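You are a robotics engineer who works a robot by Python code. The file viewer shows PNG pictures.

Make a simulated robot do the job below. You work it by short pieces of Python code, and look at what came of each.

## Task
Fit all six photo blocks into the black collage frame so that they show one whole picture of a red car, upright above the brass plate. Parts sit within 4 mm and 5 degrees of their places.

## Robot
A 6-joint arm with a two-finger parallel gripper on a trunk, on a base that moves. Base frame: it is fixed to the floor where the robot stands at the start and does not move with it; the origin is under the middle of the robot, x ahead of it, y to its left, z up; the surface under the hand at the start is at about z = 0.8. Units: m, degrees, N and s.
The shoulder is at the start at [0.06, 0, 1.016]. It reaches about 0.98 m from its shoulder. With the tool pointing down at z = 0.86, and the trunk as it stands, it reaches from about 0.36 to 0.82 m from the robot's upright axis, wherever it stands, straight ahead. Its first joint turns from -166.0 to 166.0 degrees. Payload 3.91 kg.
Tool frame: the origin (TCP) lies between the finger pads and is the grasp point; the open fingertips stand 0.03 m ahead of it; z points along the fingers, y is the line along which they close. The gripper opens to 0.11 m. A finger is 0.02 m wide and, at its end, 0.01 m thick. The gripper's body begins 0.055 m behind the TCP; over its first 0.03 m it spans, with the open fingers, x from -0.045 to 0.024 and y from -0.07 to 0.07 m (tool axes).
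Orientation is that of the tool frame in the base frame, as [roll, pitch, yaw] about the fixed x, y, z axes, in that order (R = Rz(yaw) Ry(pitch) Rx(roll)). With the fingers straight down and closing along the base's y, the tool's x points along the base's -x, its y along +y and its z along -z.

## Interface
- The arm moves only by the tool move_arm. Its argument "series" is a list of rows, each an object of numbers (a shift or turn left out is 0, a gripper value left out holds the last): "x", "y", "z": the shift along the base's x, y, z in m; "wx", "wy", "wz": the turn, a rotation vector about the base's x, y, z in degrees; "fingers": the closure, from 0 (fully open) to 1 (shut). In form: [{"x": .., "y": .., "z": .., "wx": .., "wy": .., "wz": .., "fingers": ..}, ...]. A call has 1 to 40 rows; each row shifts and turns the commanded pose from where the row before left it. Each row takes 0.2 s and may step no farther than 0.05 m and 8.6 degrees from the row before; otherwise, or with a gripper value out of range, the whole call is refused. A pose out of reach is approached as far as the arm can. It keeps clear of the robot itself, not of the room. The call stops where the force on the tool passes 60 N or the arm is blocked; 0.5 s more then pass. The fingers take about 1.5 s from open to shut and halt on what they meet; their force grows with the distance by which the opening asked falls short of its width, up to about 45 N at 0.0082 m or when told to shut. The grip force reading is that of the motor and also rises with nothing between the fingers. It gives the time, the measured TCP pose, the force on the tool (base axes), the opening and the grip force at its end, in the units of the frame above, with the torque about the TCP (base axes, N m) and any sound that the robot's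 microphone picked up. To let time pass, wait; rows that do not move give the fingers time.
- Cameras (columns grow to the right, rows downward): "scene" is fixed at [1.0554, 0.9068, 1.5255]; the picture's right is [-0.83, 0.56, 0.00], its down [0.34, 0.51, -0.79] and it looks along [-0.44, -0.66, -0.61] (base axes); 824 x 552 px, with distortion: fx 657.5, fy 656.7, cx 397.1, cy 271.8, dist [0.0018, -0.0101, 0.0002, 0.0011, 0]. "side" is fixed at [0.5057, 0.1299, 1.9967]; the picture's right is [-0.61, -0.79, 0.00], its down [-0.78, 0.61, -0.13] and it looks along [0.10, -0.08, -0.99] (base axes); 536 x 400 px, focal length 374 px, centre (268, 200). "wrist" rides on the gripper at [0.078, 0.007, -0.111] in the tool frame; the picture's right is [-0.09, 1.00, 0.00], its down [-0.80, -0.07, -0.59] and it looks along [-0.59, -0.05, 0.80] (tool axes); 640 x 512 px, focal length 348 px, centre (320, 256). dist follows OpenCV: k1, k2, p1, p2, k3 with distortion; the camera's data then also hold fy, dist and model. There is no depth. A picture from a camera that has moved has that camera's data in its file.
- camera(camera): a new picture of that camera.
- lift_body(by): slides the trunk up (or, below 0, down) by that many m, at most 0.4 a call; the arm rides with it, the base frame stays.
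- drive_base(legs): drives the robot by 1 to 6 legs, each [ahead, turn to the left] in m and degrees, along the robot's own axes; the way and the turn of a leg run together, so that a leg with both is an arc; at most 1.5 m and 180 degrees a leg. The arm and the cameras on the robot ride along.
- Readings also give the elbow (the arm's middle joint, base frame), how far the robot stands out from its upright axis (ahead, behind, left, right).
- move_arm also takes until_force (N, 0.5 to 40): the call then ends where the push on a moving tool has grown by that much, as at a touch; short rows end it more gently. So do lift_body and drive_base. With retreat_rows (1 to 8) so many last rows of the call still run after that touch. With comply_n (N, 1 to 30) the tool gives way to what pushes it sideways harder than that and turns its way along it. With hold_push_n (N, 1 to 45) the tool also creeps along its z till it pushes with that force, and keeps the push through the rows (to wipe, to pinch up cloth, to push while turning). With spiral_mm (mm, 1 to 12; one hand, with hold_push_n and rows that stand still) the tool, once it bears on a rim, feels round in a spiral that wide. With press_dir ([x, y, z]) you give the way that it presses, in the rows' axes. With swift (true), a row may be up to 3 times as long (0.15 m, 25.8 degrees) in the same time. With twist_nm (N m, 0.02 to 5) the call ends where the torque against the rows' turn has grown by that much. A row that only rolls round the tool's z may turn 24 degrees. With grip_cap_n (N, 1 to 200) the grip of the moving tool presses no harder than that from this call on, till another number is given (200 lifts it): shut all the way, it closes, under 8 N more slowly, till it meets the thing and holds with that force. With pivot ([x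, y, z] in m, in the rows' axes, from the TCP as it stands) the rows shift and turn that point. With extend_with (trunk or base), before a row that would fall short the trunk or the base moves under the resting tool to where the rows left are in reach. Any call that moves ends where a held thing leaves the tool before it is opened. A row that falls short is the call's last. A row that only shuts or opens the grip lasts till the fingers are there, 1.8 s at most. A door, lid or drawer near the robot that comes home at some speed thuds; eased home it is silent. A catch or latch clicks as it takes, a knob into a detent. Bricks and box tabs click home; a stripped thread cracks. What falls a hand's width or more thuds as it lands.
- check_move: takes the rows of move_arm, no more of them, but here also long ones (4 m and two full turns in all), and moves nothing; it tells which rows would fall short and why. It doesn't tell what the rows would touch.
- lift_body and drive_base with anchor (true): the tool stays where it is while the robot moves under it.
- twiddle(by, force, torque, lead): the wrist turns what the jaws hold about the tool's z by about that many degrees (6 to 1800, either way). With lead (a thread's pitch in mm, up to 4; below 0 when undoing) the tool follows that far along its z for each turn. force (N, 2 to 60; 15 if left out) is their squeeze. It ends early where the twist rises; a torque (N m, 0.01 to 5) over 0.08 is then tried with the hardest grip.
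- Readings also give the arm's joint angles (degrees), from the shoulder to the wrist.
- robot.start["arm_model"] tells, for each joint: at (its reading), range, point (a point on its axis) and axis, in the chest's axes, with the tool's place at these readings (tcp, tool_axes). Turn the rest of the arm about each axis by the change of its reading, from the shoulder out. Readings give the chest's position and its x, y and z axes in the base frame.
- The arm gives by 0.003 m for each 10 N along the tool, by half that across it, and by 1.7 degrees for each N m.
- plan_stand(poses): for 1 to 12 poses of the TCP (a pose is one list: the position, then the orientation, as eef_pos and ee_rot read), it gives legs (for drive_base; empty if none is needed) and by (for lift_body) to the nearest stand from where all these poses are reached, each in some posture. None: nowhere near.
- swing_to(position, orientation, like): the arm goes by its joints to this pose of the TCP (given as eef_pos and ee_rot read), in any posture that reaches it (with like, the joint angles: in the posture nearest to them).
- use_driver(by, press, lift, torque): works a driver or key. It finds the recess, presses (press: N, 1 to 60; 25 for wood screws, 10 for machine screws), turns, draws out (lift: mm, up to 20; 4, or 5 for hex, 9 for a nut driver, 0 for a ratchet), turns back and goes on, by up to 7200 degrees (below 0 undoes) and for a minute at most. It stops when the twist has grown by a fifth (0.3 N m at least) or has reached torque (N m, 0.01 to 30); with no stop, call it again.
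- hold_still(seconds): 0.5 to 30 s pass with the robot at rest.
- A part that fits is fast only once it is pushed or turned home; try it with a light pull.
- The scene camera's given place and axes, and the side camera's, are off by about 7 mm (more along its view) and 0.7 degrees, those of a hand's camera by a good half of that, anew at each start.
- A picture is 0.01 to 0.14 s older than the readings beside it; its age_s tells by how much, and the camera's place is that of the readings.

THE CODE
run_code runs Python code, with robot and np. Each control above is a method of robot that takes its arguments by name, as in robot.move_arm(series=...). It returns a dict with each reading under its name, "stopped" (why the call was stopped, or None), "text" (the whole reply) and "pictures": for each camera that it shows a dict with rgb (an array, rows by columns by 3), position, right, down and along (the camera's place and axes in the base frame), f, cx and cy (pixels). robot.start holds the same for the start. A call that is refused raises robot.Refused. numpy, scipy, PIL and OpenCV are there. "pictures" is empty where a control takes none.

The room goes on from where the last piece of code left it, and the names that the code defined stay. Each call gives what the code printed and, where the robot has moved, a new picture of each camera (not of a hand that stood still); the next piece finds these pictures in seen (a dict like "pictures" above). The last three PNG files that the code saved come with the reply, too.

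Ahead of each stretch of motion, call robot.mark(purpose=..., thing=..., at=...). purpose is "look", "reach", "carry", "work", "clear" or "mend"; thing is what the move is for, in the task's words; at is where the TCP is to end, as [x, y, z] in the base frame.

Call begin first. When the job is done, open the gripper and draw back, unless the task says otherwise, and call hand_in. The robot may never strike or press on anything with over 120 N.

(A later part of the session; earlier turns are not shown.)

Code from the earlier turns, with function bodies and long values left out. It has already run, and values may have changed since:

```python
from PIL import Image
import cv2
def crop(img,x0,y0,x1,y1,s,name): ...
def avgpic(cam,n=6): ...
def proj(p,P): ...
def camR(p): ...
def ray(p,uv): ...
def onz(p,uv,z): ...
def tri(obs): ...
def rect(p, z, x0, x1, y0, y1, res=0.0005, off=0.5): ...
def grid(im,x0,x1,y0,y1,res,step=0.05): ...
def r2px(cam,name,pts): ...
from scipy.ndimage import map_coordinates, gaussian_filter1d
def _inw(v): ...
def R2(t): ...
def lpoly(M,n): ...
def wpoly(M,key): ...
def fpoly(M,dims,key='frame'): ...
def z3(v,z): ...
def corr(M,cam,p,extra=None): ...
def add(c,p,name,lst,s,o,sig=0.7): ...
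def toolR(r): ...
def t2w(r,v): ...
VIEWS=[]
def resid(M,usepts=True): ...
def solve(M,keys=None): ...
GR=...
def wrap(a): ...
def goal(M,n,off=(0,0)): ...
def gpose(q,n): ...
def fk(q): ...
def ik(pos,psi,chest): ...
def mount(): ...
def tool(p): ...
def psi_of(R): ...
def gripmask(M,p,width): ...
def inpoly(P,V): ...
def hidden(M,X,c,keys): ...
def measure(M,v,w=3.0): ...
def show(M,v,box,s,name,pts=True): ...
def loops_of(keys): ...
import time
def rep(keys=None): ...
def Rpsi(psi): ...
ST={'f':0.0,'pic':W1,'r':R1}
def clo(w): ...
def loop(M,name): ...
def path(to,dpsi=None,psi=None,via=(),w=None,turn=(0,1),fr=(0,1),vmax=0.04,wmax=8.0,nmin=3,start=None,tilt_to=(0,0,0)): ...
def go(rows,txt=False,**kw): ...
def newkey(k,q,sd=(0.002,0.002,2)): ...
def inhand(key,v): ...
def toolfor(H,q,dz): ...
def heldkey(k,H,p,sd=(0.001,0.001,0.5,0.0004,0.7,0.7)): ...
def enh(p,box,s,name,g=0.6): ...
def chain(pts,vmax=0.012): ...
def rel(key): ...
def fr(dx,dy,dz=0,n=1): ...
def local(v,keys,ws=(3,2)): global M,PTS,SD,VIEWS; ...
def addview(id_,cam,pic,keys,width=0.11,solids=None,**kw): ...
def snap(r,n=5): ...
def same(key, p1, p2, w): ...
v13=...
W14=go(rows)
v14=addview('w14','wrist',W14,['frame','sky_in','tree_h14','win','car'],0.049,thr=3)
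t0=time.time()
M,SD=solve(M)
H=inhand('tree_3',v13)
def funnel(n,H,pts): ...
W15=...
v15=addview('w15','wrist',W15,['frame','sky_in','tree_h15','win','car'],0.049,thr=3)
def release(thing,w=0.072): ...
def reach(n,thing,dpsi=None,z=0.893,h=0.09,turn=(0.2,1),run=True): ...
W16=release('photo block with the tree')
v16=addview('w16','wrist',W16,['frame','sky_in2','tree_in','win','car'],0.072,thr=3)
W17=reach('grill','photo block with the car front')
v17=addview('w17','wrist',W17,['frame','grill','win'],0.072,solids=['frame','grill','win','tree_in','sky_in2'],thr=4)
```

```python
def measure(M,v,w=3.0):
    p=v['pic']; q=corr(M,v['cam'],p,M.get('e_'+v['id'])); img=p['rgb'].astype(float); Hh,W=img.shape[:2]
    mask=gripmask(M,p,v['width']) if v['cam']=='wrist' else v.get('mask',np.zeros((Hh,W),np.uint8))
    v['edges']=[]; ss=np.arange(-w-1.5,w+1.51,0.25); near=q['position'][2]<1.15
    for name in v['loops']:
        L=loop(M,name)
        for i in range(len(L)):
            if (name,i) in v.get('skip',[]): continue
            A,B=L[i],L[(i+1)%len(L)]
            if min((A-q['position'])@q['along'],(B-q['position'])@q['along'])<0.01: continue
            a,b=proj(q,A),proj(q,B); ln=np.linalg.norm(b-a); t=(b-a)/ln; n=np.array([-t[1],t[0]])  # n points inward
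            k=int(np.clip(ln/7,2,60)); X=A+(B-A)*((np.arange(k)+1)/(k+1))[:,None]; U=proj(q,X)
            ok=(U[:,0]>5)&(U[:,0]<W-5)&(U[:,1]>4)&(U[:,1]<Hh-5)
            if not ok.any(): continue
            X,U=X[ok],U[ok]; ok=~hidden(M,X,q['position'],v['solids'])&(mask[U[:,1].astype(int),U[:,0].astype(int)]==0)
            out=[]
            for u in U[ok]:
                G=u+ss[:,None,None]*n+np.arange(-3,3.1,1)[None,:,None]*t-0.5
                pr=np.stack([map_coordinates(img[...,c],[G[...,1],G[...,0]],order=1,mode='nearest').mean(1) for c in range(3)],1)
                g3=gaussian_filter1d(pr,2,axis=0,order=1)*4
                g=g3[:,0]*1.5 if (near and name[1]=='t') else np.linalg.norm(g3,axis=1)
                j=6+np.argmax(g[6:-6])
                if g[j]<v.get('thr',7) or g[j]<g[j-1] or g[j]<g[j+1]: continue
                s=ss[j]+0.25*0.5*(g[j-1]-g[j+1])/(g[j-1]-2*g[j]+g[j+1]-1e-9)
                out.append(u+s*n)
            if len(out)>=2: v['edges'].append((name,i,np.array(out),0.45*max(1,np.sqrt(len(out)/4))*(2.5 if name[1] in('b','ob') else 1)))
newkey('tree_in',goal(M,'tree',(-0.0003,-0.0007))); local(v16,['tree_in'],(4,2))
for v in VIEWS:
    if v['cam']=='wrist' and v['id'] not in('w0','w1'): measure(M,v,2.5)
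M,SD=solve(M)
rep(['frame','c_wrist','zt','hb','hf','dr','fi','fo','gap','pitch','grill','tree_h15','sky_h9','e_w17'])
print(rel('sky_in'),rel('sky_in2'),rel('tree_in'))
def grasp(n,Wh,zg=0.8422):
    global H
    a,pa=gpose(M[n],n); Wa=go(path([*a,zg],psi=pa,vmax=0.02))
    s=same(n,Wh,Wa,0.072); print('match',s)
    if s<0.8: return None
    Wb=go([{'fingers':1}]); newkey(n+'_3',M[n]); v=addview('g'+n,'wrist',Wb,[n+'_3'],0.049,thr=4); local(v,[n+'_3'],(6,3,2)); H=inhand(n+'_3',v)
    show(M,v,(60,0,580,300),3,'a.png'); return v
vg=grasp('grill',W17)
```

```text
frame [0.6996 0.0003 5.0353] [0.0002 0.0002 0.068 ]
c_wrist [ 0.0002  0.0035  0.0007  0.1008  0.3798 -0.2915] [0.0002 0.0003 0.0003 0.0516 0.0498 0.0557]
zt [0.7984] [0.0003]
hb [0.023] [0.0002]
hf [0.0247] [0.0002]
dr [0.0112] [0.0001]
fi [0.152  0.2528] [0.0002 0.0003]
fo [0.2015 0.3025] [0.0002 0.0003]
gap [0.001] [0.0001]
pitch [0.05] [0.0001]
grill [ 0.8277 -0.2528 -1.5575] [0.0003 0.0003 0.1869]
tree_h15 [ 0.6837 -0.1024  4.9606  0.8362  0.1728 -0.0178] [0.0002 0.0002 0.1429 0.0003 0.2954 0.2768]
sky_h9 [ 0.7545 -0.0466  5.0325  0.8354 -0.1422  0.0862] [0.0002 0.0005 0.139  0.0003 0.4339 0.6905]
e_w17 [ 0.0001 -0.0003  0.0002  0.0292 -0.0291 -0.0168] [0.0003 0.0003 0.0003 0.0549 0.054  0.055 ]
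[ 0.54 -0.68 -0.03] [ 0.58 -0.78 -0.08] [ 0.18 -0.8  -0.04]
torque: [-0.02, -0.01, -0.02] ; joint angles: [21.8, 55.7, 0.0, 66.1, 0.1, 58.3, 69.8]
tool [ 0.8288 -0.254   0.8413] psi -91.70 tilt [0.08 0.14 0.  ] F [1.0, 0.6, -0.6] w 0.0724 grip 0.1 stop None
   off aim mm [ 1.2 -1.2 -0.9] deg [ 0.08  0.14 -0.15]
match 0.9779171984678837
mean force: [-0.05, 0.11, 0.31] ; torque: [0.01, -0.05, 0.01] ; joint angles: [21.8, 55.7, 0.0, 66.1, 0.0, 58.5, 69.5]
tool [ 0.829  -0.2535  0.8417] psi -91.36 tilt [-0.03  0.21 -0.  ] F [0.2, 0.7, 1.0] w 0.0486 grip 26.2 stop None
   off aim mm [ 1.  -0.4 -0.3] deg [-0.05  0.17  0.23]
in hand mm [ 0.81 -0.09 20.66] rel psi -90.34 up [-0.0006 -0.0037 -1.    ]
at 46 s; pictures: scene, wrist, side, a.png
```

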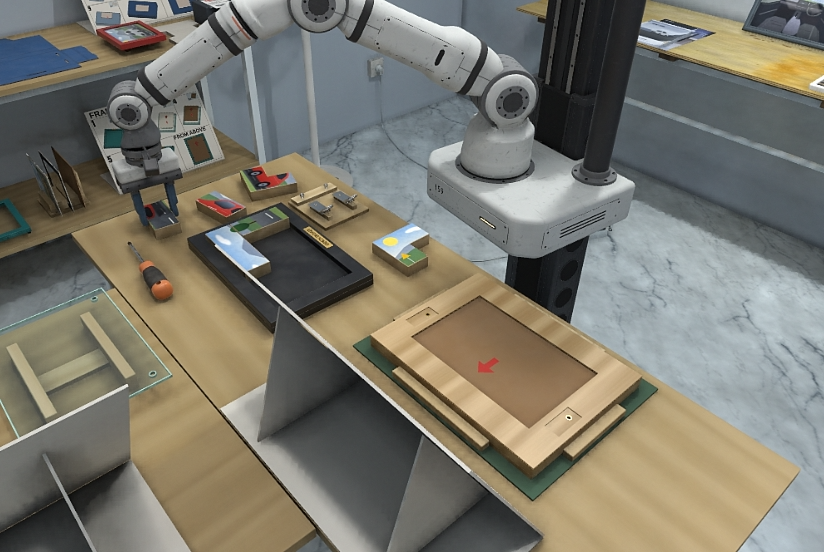

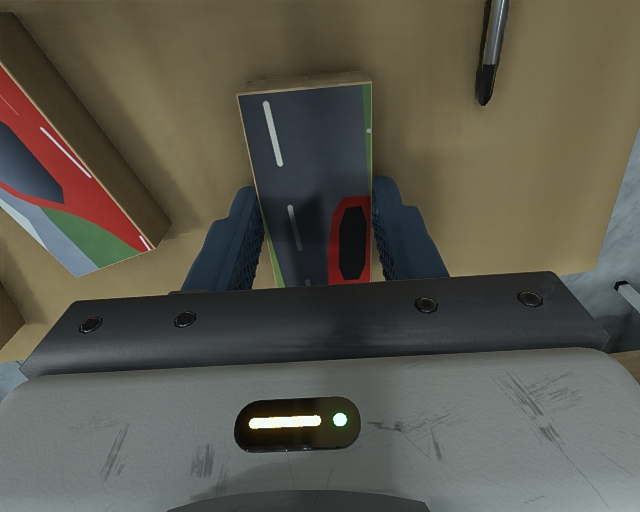

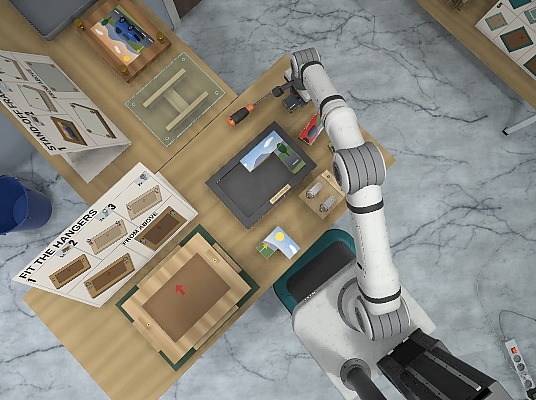

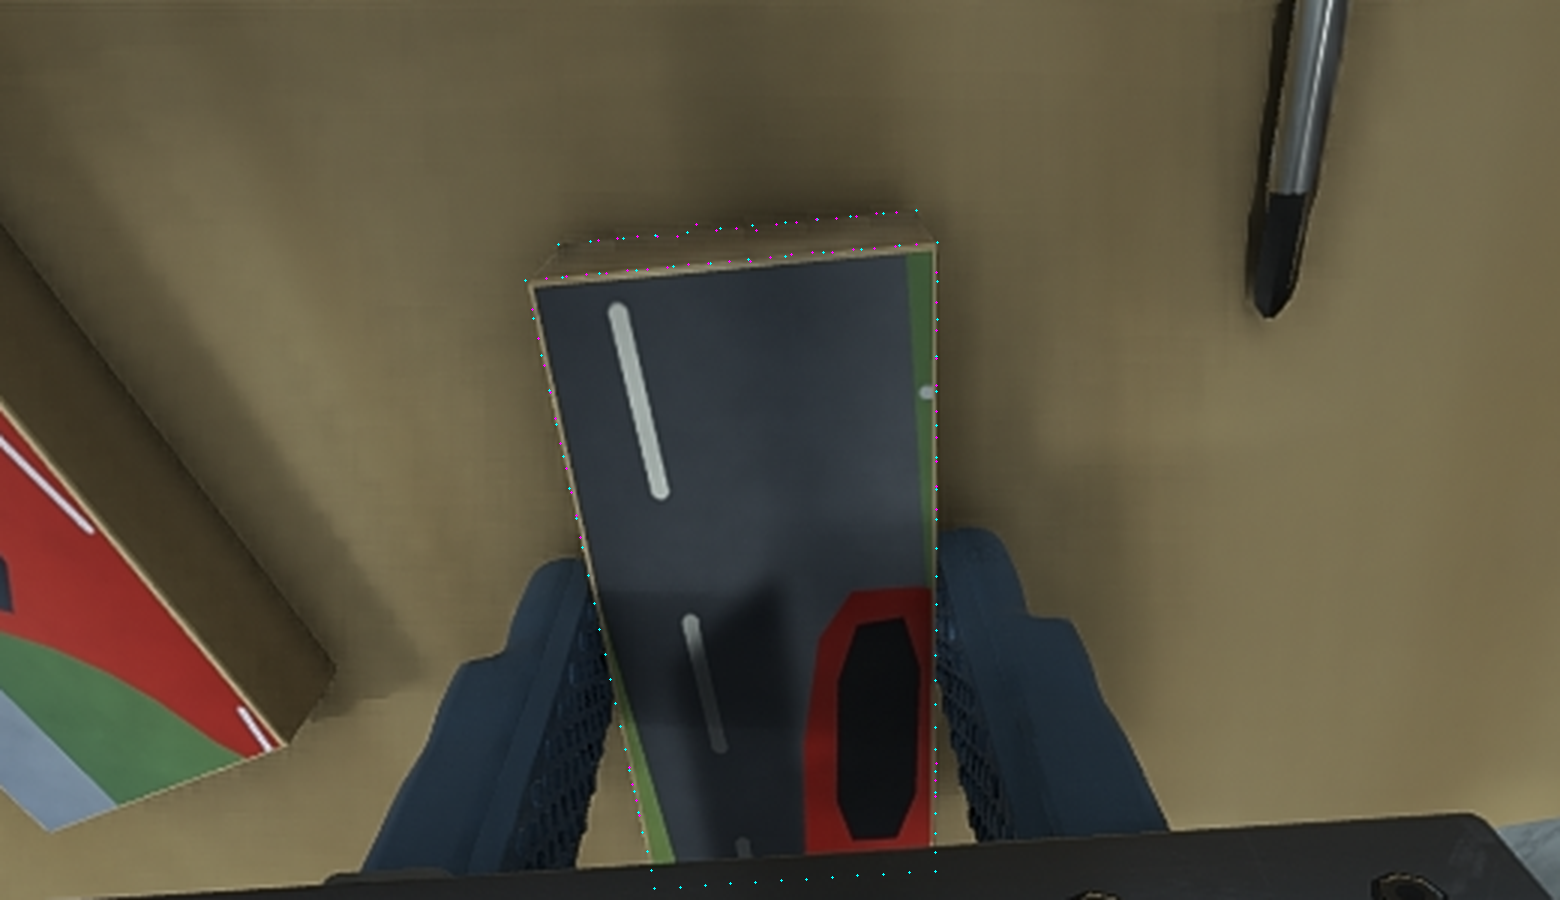

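```python
def carry(n,thing,off,dz,dpsi=None,h=0.11,turn=(0.15,1)):
    T,ps,tl=toolfor(H,goal(M,n,off),dz); t0=ST['nom'][0]
    rows=path(T,psi=ps,dpsi=dpsi,via=[t0+[0,0,h],t0+[0,0,h]+0.1*(T-t0),T+[0,0,0.06]],turn=turn,tilt_to=tl,wmax=8.3)
    print(ST['P'][:8],len(rows)); c=robot.check_move(series=rows)['text']; print(c); assert 'every row' in c
    robot.mark(purpose='carry',thing=thing,at=[float(T[0]),float(T[1]),0.856]); return go(rows)
W18=carry('grill','photo block with the car front',(0.0015,-0.0015),0.03)
heldkey('grill_h18',H,W18,(0.001,0.001,0.5,0.0004,0.3,0.3))
v18=addview('w18','wrist',W18,['frame','sky_in2','grill_h18','sun'],0.049,thr=3); local(v18,['grill_h18','sun'],(4,2))
print(rel('grill_h18')); rep(['grill_h18','e_w18','sun']); inhand('grill_h18',v18)
show(M,v18,(0,0,640,310),3,'a.png')
```

```text
[[  0.8282  -0.2532   0.8419 -91.5354]
 [  0.8282  -0.2531   0.849  -91.5354]
 [  0.8275  -0.2519   0.8703 -91.5354]
 [  0.8218  -0.242    0.9034 -91.3666]
 [  0.8063  -0.2147   0.9271 -90.8295]
 [  0.7872  -0.1813   0.9371 -90.2343]
 [  0.7676  -0.1467   0.9407 -89.6391]
 [  0.7479  -0.1121   0.941  -89.044 ]] 14
every row is in reach
torque: [-0.02, -0.02, 0.02] ; joint angles: [-8.4, 25.0, 0.0, 117.6, 0.5, 37.2, 93.2]
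tool [0.6453 0.0684 0.885 ] psi -85.22 tilt [ 0.16 -0.03 -0.  ] F [0.1, -0.6, -0.7] w 0.0485 grip 26.3 stop None
   off aim mm [ 0.3 -0.1 -0.6] deg [ 0.22 -0.23  0.09]
[ 1.61 -1.4   0.04]
grill_h18 [ 0.6449  0.0694  5.0774  0.8644  0.2688 -0.2316] [0.0001 0.0001 0.1597 0.0003 0.2508 0.2951]
e_w18 [-0.0003 -0.0002  0.0001 -0.0037 -0.0171 -0.0325] [0.0002 0.0002 0.0001 0.0524 0.0503 0.0481]
sun [  0.4809   0.1023 -82.9007] [0.0002 0.0003 0.2328]
in hand mm [ 0.82 -0.01 20.45] rel psi -90.28 up [-0.0015 -0.0043 -1.    ]
at 49 s; pictures: scene, wrist, side, a.png
```

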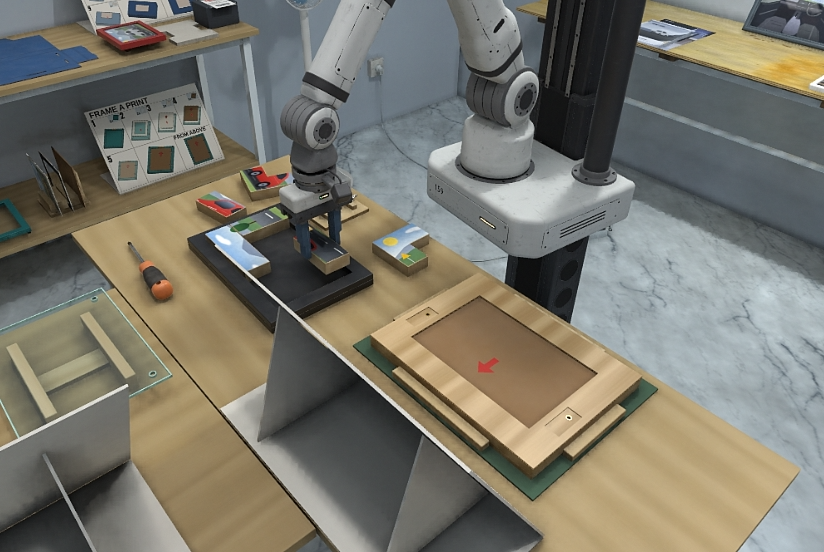

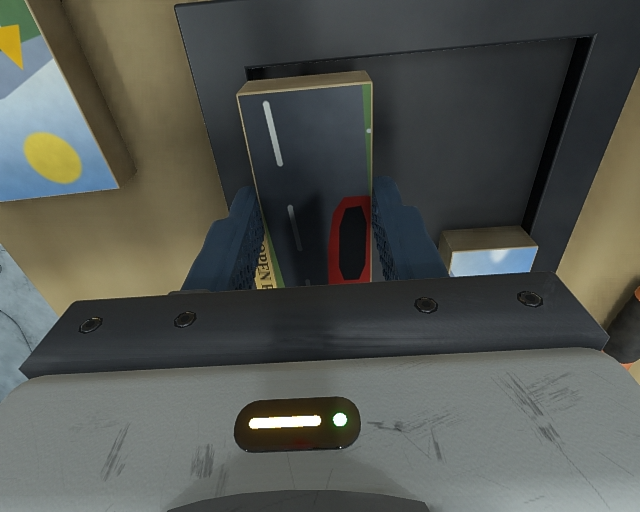

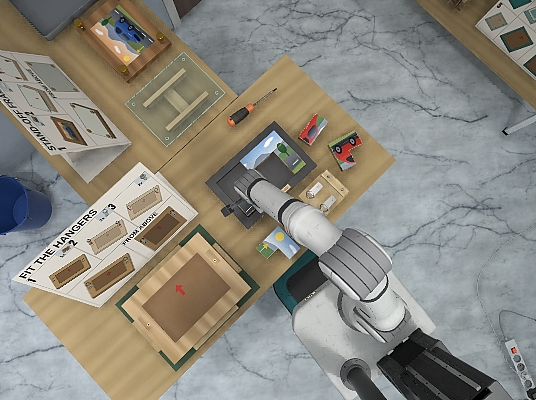

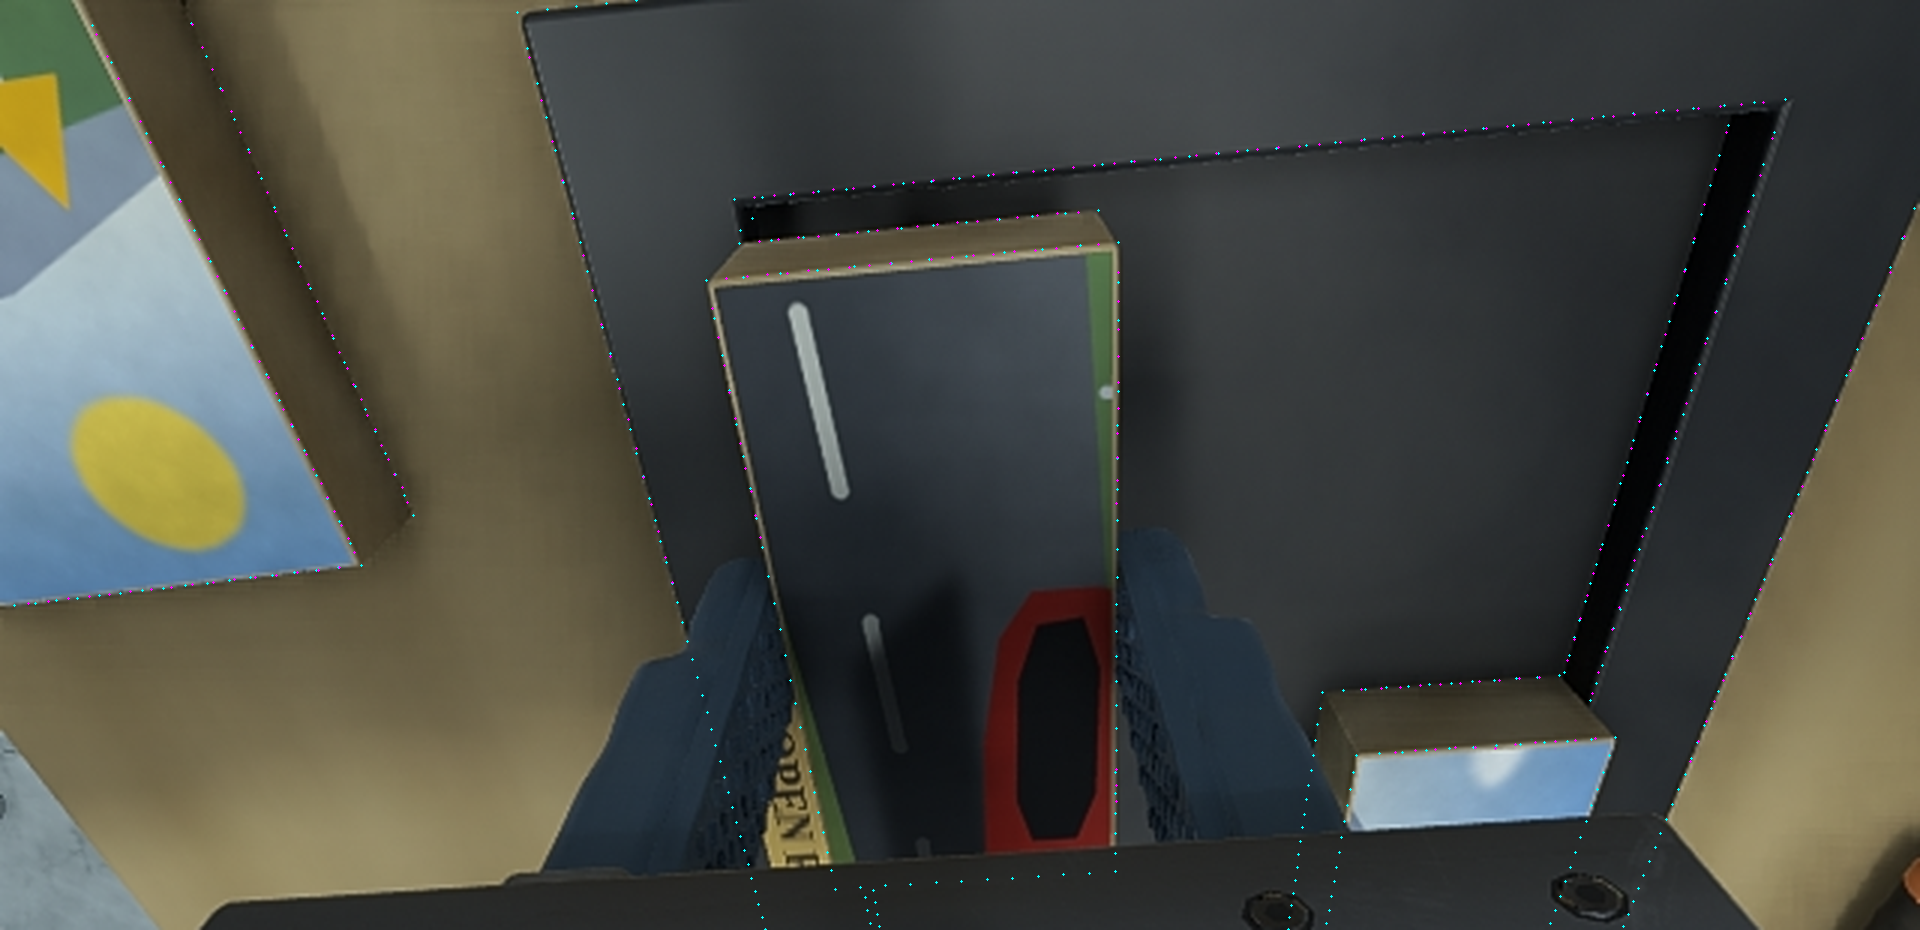

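```python
W19=go(funnel('grill',H,[(1.5,-1.5,8),(-1.8,1.8,3.5),(-1.8,1.8,-0.3)]),until_force=9)
heldkey('grill_h19',H,W19,(0.001,0.001,0.5,0.0004,0.3,0.3))
v19=addview('w19','wrist',W19,['frame','sky_in2','grill_h19','sun'],0.049,thr=3); local(v19,['grill_h19'],(4,2))
print(rel('grill_h19')); rep(['grill_h19','e_w19']); inhand('grill_h19',v19)
show(M,v19,(0,0,640,310),3,'a.png')
```

```text
torque: [-0.11, -0.07, -0.03] ; joint angles: [-8.8, 28.0, 0.0, 119.0, 0.1, 32.7, 94.0]
tool [0.642  0.0707 0.8562] psi -85.33 tilt [ 0.04 -0.21 -0.  ] F [2.1, -3.6, 3.4] w 0.0485 grip 26.2 stop None
   off aim mm [ 0.5 -0.8  0.8] deg [ 0.09 -0.42 -0.03]
[-0.74  0.84 -0.02]
grill_h19 [ 0.6424  0.0714  5.0151  0.8354  0.0635 -0.4317] [0.0001 0.0001 0.1389 0.0003 0.2772 0.2951]
e_w19 [ 0.0003 -0.0002  0.0003 -0.0096  0.0266 -0.0354] [0.0002 0.0001 0.0001 0.0525 0.0419 0.0324]
in hand mm [ 0.8  -0.01 20.43] rel psi -90.30 up [-0.0003 -0.0039 -1.    ]
at 51 s; pictures: scene, wrist, side, a.png
```

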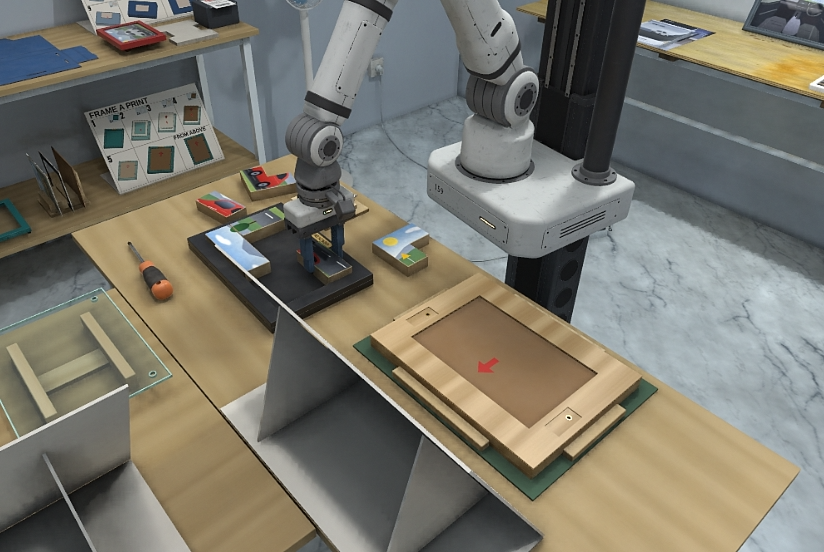

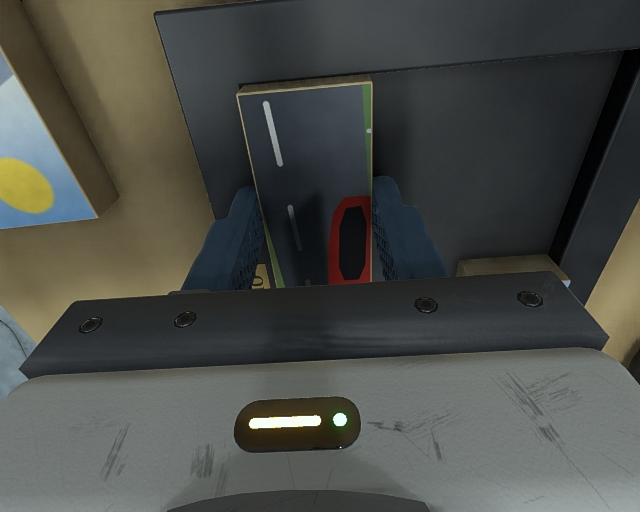

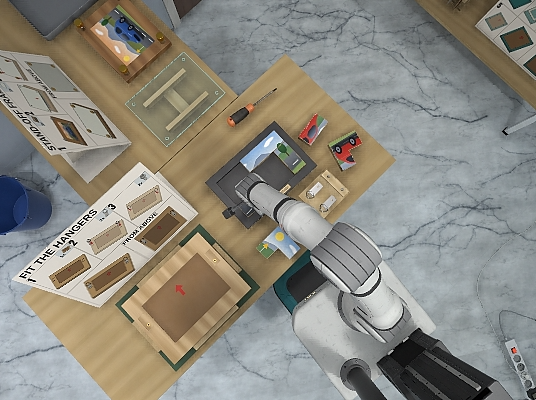

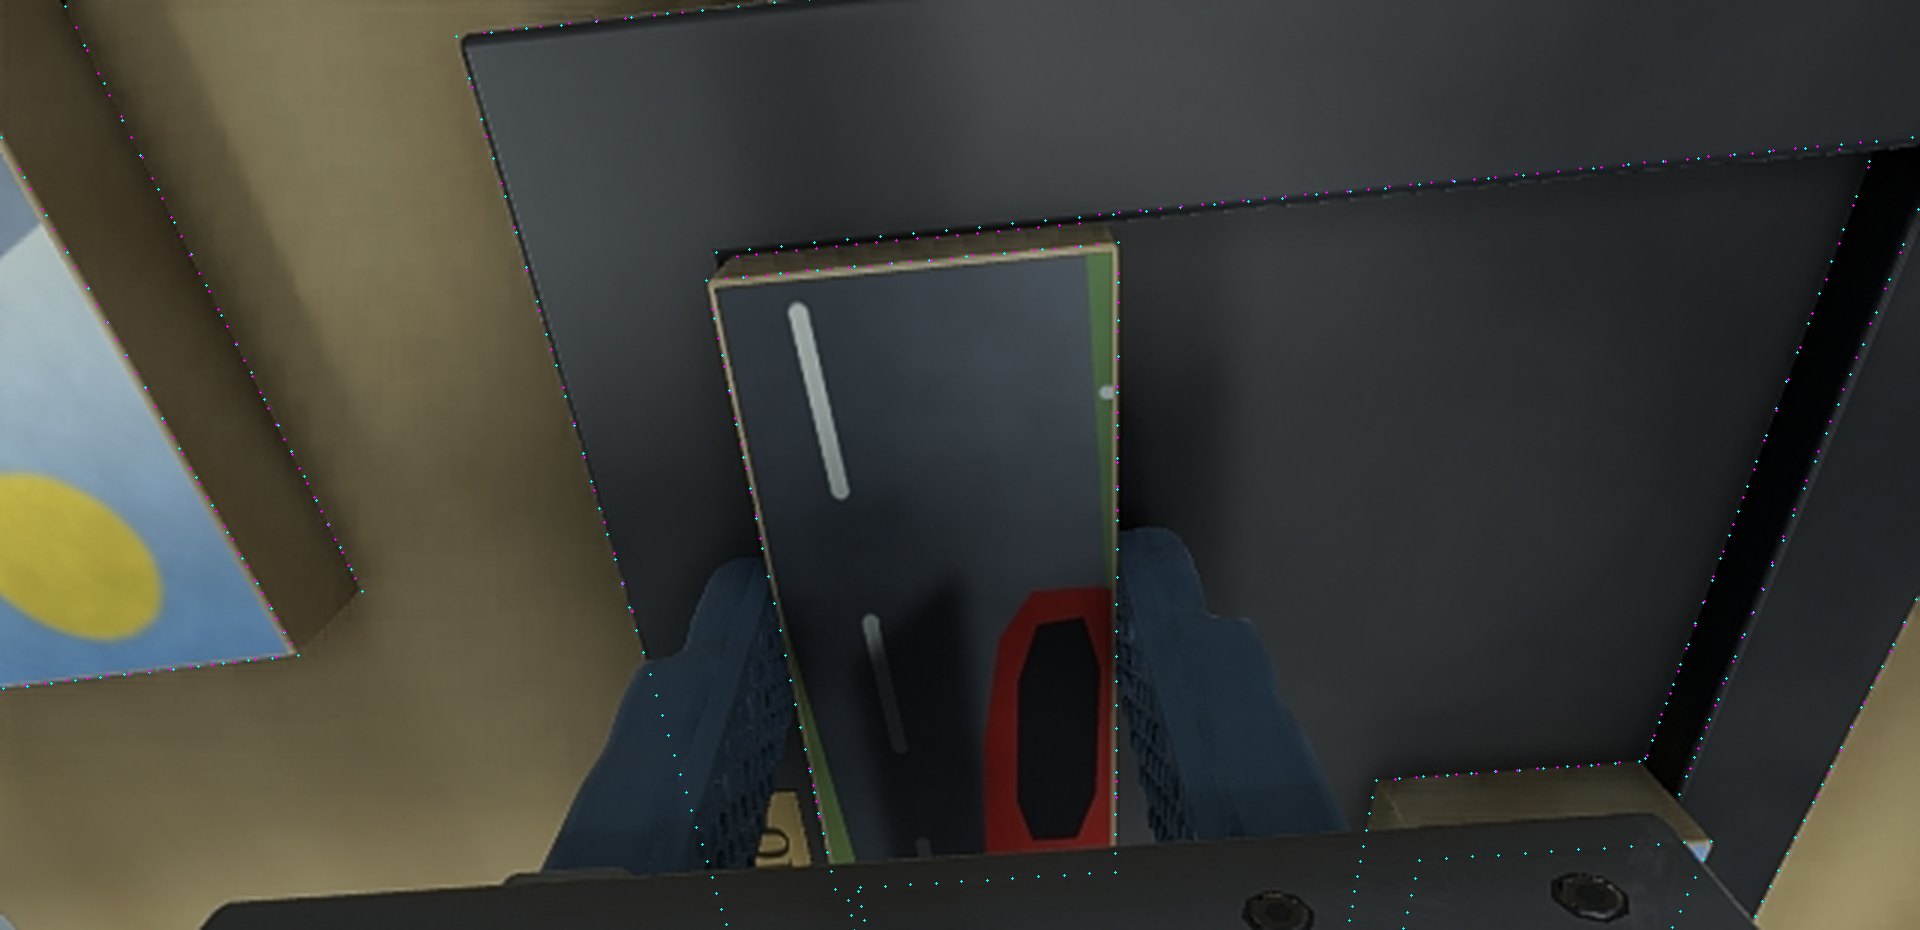

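```python
W20=release('photo block with the car front')
newkey('grill_in',M['grill_h19'][:3])
v20=addview('w20','wrist',W20,['frame','sky_in2','grill_in','sun'],0.072,thr=3); local(v20,['grill_in'],(4,2)); print(rel('grill_in'))
GR['car']=((-0.025,0.0155),90)
W21=reach('car','photo block with the wheels',h=0.1)
v21=addview('w21','wrist',W21,['car','win'],0.072,thr=4); local(v21,['car'],(5,3,2)); rep(['car','e_w21'])
show(M,v21,(0,0,640,310),3,'a.png')
```

```text
mean force: [-0.19, 0.04, 0.24] ; torque: [-0.02, 0.02, -0.01] ; joint angles: [-8.8, 28.1, 0.0, 118.8, 0.1, 32.8, 93.9]
tool [0.6423 0.0707 0.8559] psi -85.34 tilt [ 0.03 -0.14 -0.  ] F [0.0, 0.4, 1.0] w 0.0721 grip 0.1 stop None
   off aim mm [ 0.7 -0.6  0.3] deg [ 0.06 -0.24 -0.03]
[-0.62  0.72 -0.01]
[[  0.6418   0.0711   0.8556 -85.3169]
 [  0.6418   0.0711   0.8624 -85.3169]
 [  0.6416   0.0695   0.8828 -85.3169]
 [  0.6405   0.0566   0.9135 -85.3395]
 [  0.6377   0.0244   0.9327 -86.1296]
 [  0.6344  -0.0129   0.9396 -87.635 ]
 [  0.6311  -0.0509   0.9412 -89.1521]
 [  0.6278  -0.0888   0.9401 -90.6691]] 14
every row is in reach
torque: [-0.02, -0.03, 0.01] ; joint angles: [34.9, 29.7, 0.0, 107.6, -0.1, 43.0, 65.2]
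tool [ 0.6093 -0.2908  0.8926] psi -100.03 tilt [ 0.04  0.32 -0.  ] F [0.4, 0.1, 0.1] w 0.0721 grip 0.0 stop None
   off aim mm [-0.8  0.7 -0.4] deg [0.04 0.32 0.24]
car [  0.588   -0.2722 169.5154] [0.0002 0.0002 0.1171]
e_w21 [ 0.0003  0.0003  0.0001 -0.0073 -0.0032  0.0038] [0.0002 0.0002 0.0002 0.0545 0.0518 0.056 ]
at 55 s; pictures: scene, wrist, side, a.png
```

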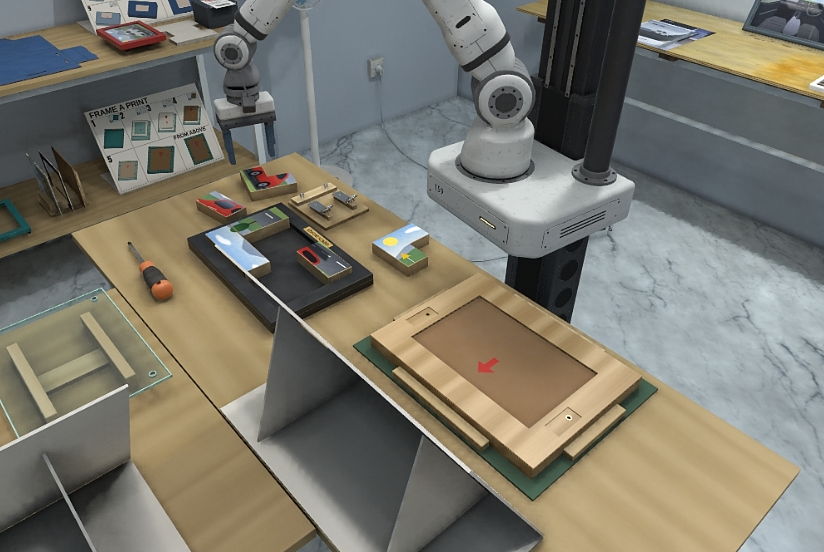

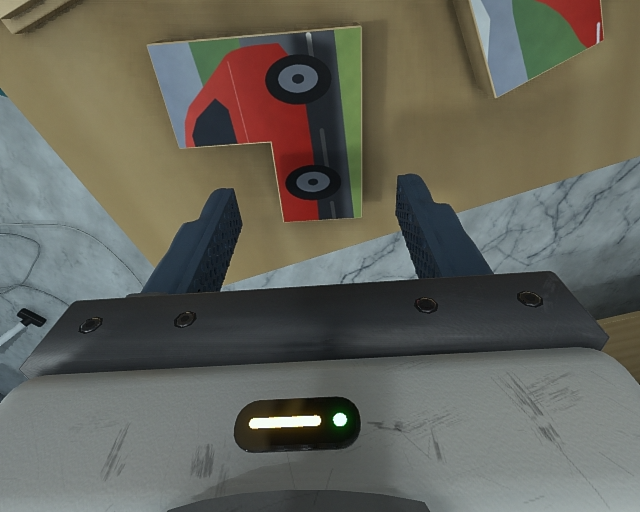

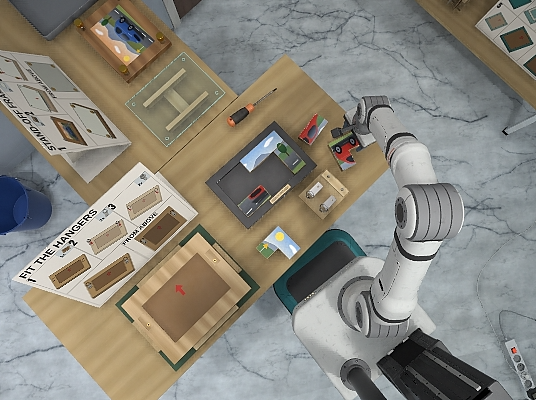

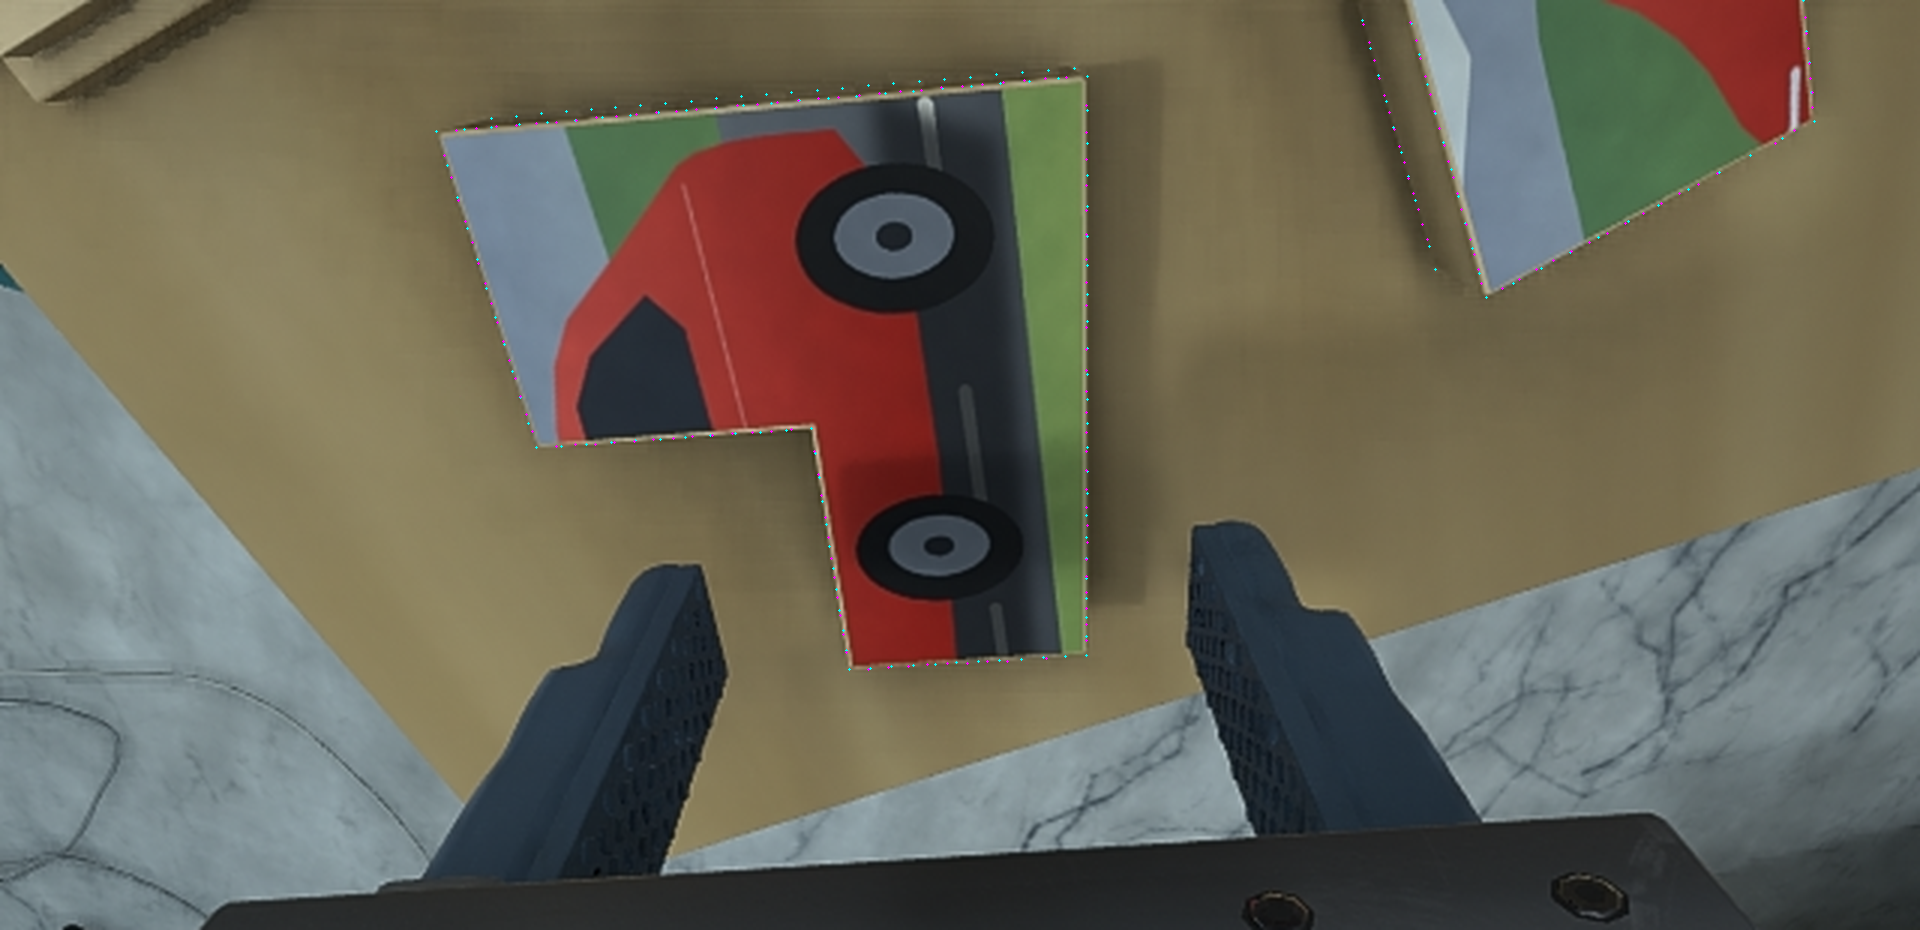

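```python
def grasp(n,Wh,zg=0.8422,cap=25):
    global H
    a,pa=gpose(M[n],n); Wa=go(path([*a,zg],psi=pa,vmax=0.02))
    s=same(n,Wh,Wa,0.072); print('match',s)
    if s<0.8: return None
    Wb=go([{'fingers':1}],grip_cap_n=cap); newkey(n+'_3',M[n]); v=addview('g'+n,'wrist',Wb,[n+'_3'],0.049,thr=4); local(v,[n+'_3'],(6,3,2)); H=inhand(n+'_3',v)
    show(M,v,(60,0,580,300),3,'a.png'); return v
vg=grasp('car',W21,0.8424,36)
```

```text
torque: [-0.01, -0.01, 0.0] ; joint angles: [34.9, 34.6, 0.0, 109.0, -0.2, 36.3, 65.7]
tool [ 0.6078 -0.292   0.8425] psi -100.53 tilt [-0.32  0.05  0.  ] F [0.3, 0.4, -0.4] w 0.0721 grip 0.0 stop None
   off aim mm [-2.  -0.   0.1] deg [-0.32  0.05 -0.04]
match 0.8916592014284868
mean force: [-0.11, -0.26, -0.02] ; torque: [-0.02, -0.01, 0.03] ; joint angles: [34.8, 34.7, 0.0, 108.9, -0.2, 36.2, 65.8]
tool [ 0.61   -0.2905  0.842 ] psi -100.50 tilt [-0.27 -0.09  0.  ] F [-0.3, 0.6, -0.5] w 0.0482 grip 32.8 stop None
   off aim mm [ 0.7  1.5 -0.4] deg [-0.19 -0.1  -0.  ]
in hand mm [ 14.49 -25.05  20.77] rel psi 89.92 up [-0.0039  0.002  -1.    ]
at 58 s; pictures: scene, wrist, side, a.png
```

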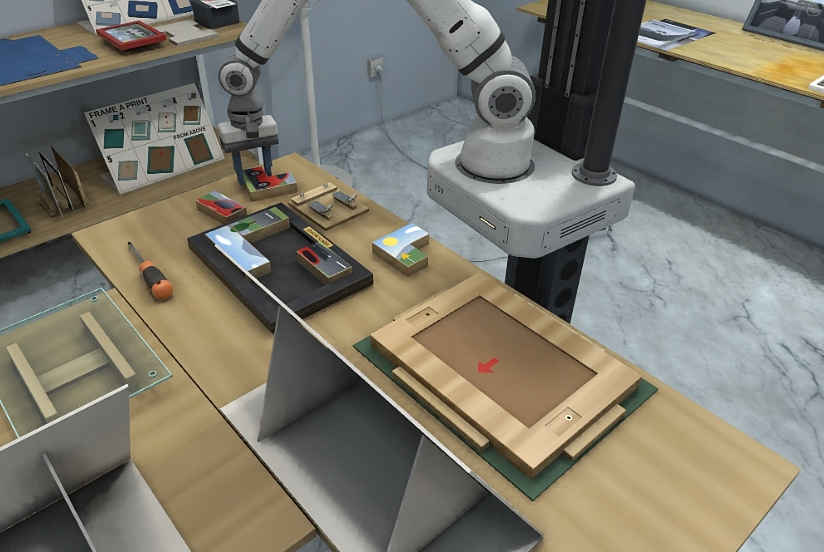

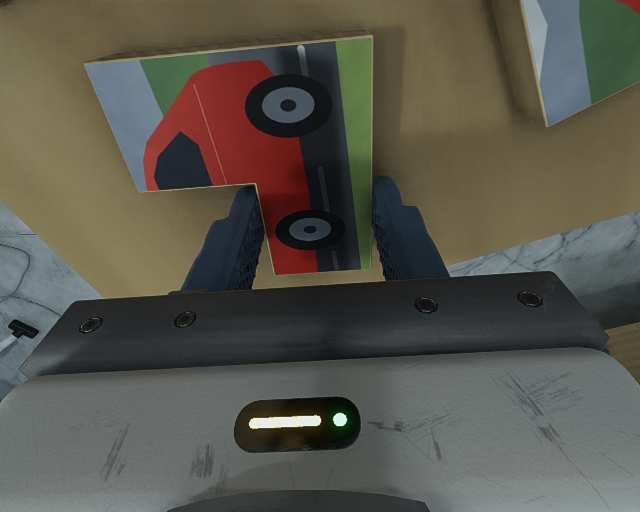

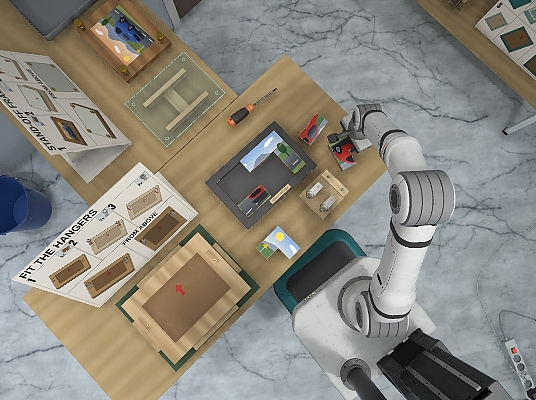

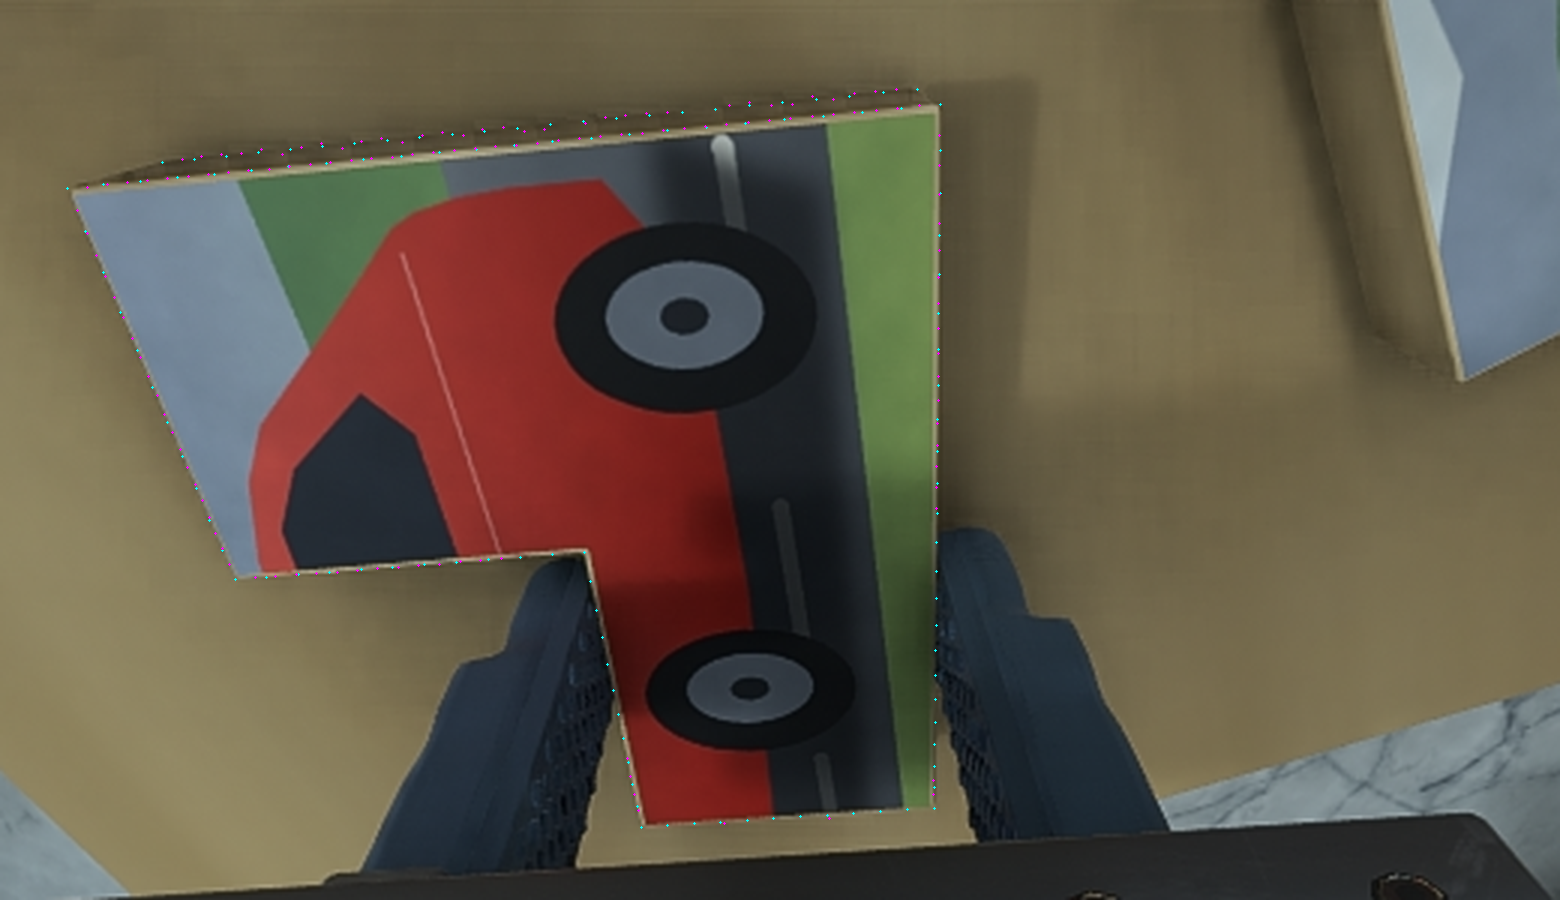

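```python
W22=carry('car','photo block with the wheels',(-0.0018,0.0),0.034,dpsi=195,turn=(0.13,1))
heldkey('car_h22',H,W22,(0.001,0.001,0.5,0.001,2,2))
IN=['frame','sky_in2','tree_in','grill_in']
v22=addview('w22','wrist',W22,IN+['car_h22'],0.049,thr=3); local(v22,['car_h22'],(4,2))
print(rel('car_h22')); rep(['car_h22','e_w22']); H2=inhand('car_h22',v22)
show(M,v22,(0,0,640,310),3,'a.png')
Image.fromarray(cv2.resize(np.dstack([W22['rgb'][:300,60:420,0],vg['pic']['rgb'][:300,60:420,0],vg['pic']['rgb'][:300,60:420,0]]),None,fx=3,fy=3,interpolation=cv2.INTER_CUBIC)).save('b.png')
```

```text
[[   0.6095   -0.2916    0.8423 -100.4965]
 [   0.6095   -0.2916    0.8435 -100.4965]
 [   0.6095   -0.2916    0.8471 -100.4965]
 [   0.6095   -0.2915    0.853  -100.4965]
 [   0.6095   -0.2912    0.8612 -100.4965]
 [   0.6096   -0.2904    0.8718  -99.2994]
 [   0.6099   -0.2884    0.8847  -95.5588]
 [   0.6105   -0.2844    0.8987  -89.2735]] 31
every row is in reach
torque: [0.03, 0.02, -0.01] ; joint angles: [1.9, 24.5, 0.0, 117.6, -0.3, 37.7, -96.8]
tool [ 0.6492 -0.0161  0.8895] psi 95.15 tilt [-0.08 -0.05  0.  ] F [0.3, 0.0, -0.4] w 0.0482 grip 32.0 stop None
   off aim mm [ 0.3 -1.3 -0.3] deg [-0.29 -0.18  0.19]
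[-1.33 -1.49  0.28]
car_h22 [ 0.6757 -0.0284  5.3157  0.8689 -1.3062  1.2343] [0.0001 0.0001 0.1027 0.0002 0.3258 0.4477]
e_w22 [ 0.0002 -0.0005  0.0006 -0.0707 -0.1215  0.0637] [0.0002 0.0002 0.0001 0.0486 0.0438 0.0459]
in hand mm [ 14.65 -25.17  20.08] rel psi 89.72 up [-0.0205 -0.0254 -0.9995]
at 64 s; pictures: scene, wrist, side, a.png, b.png
```

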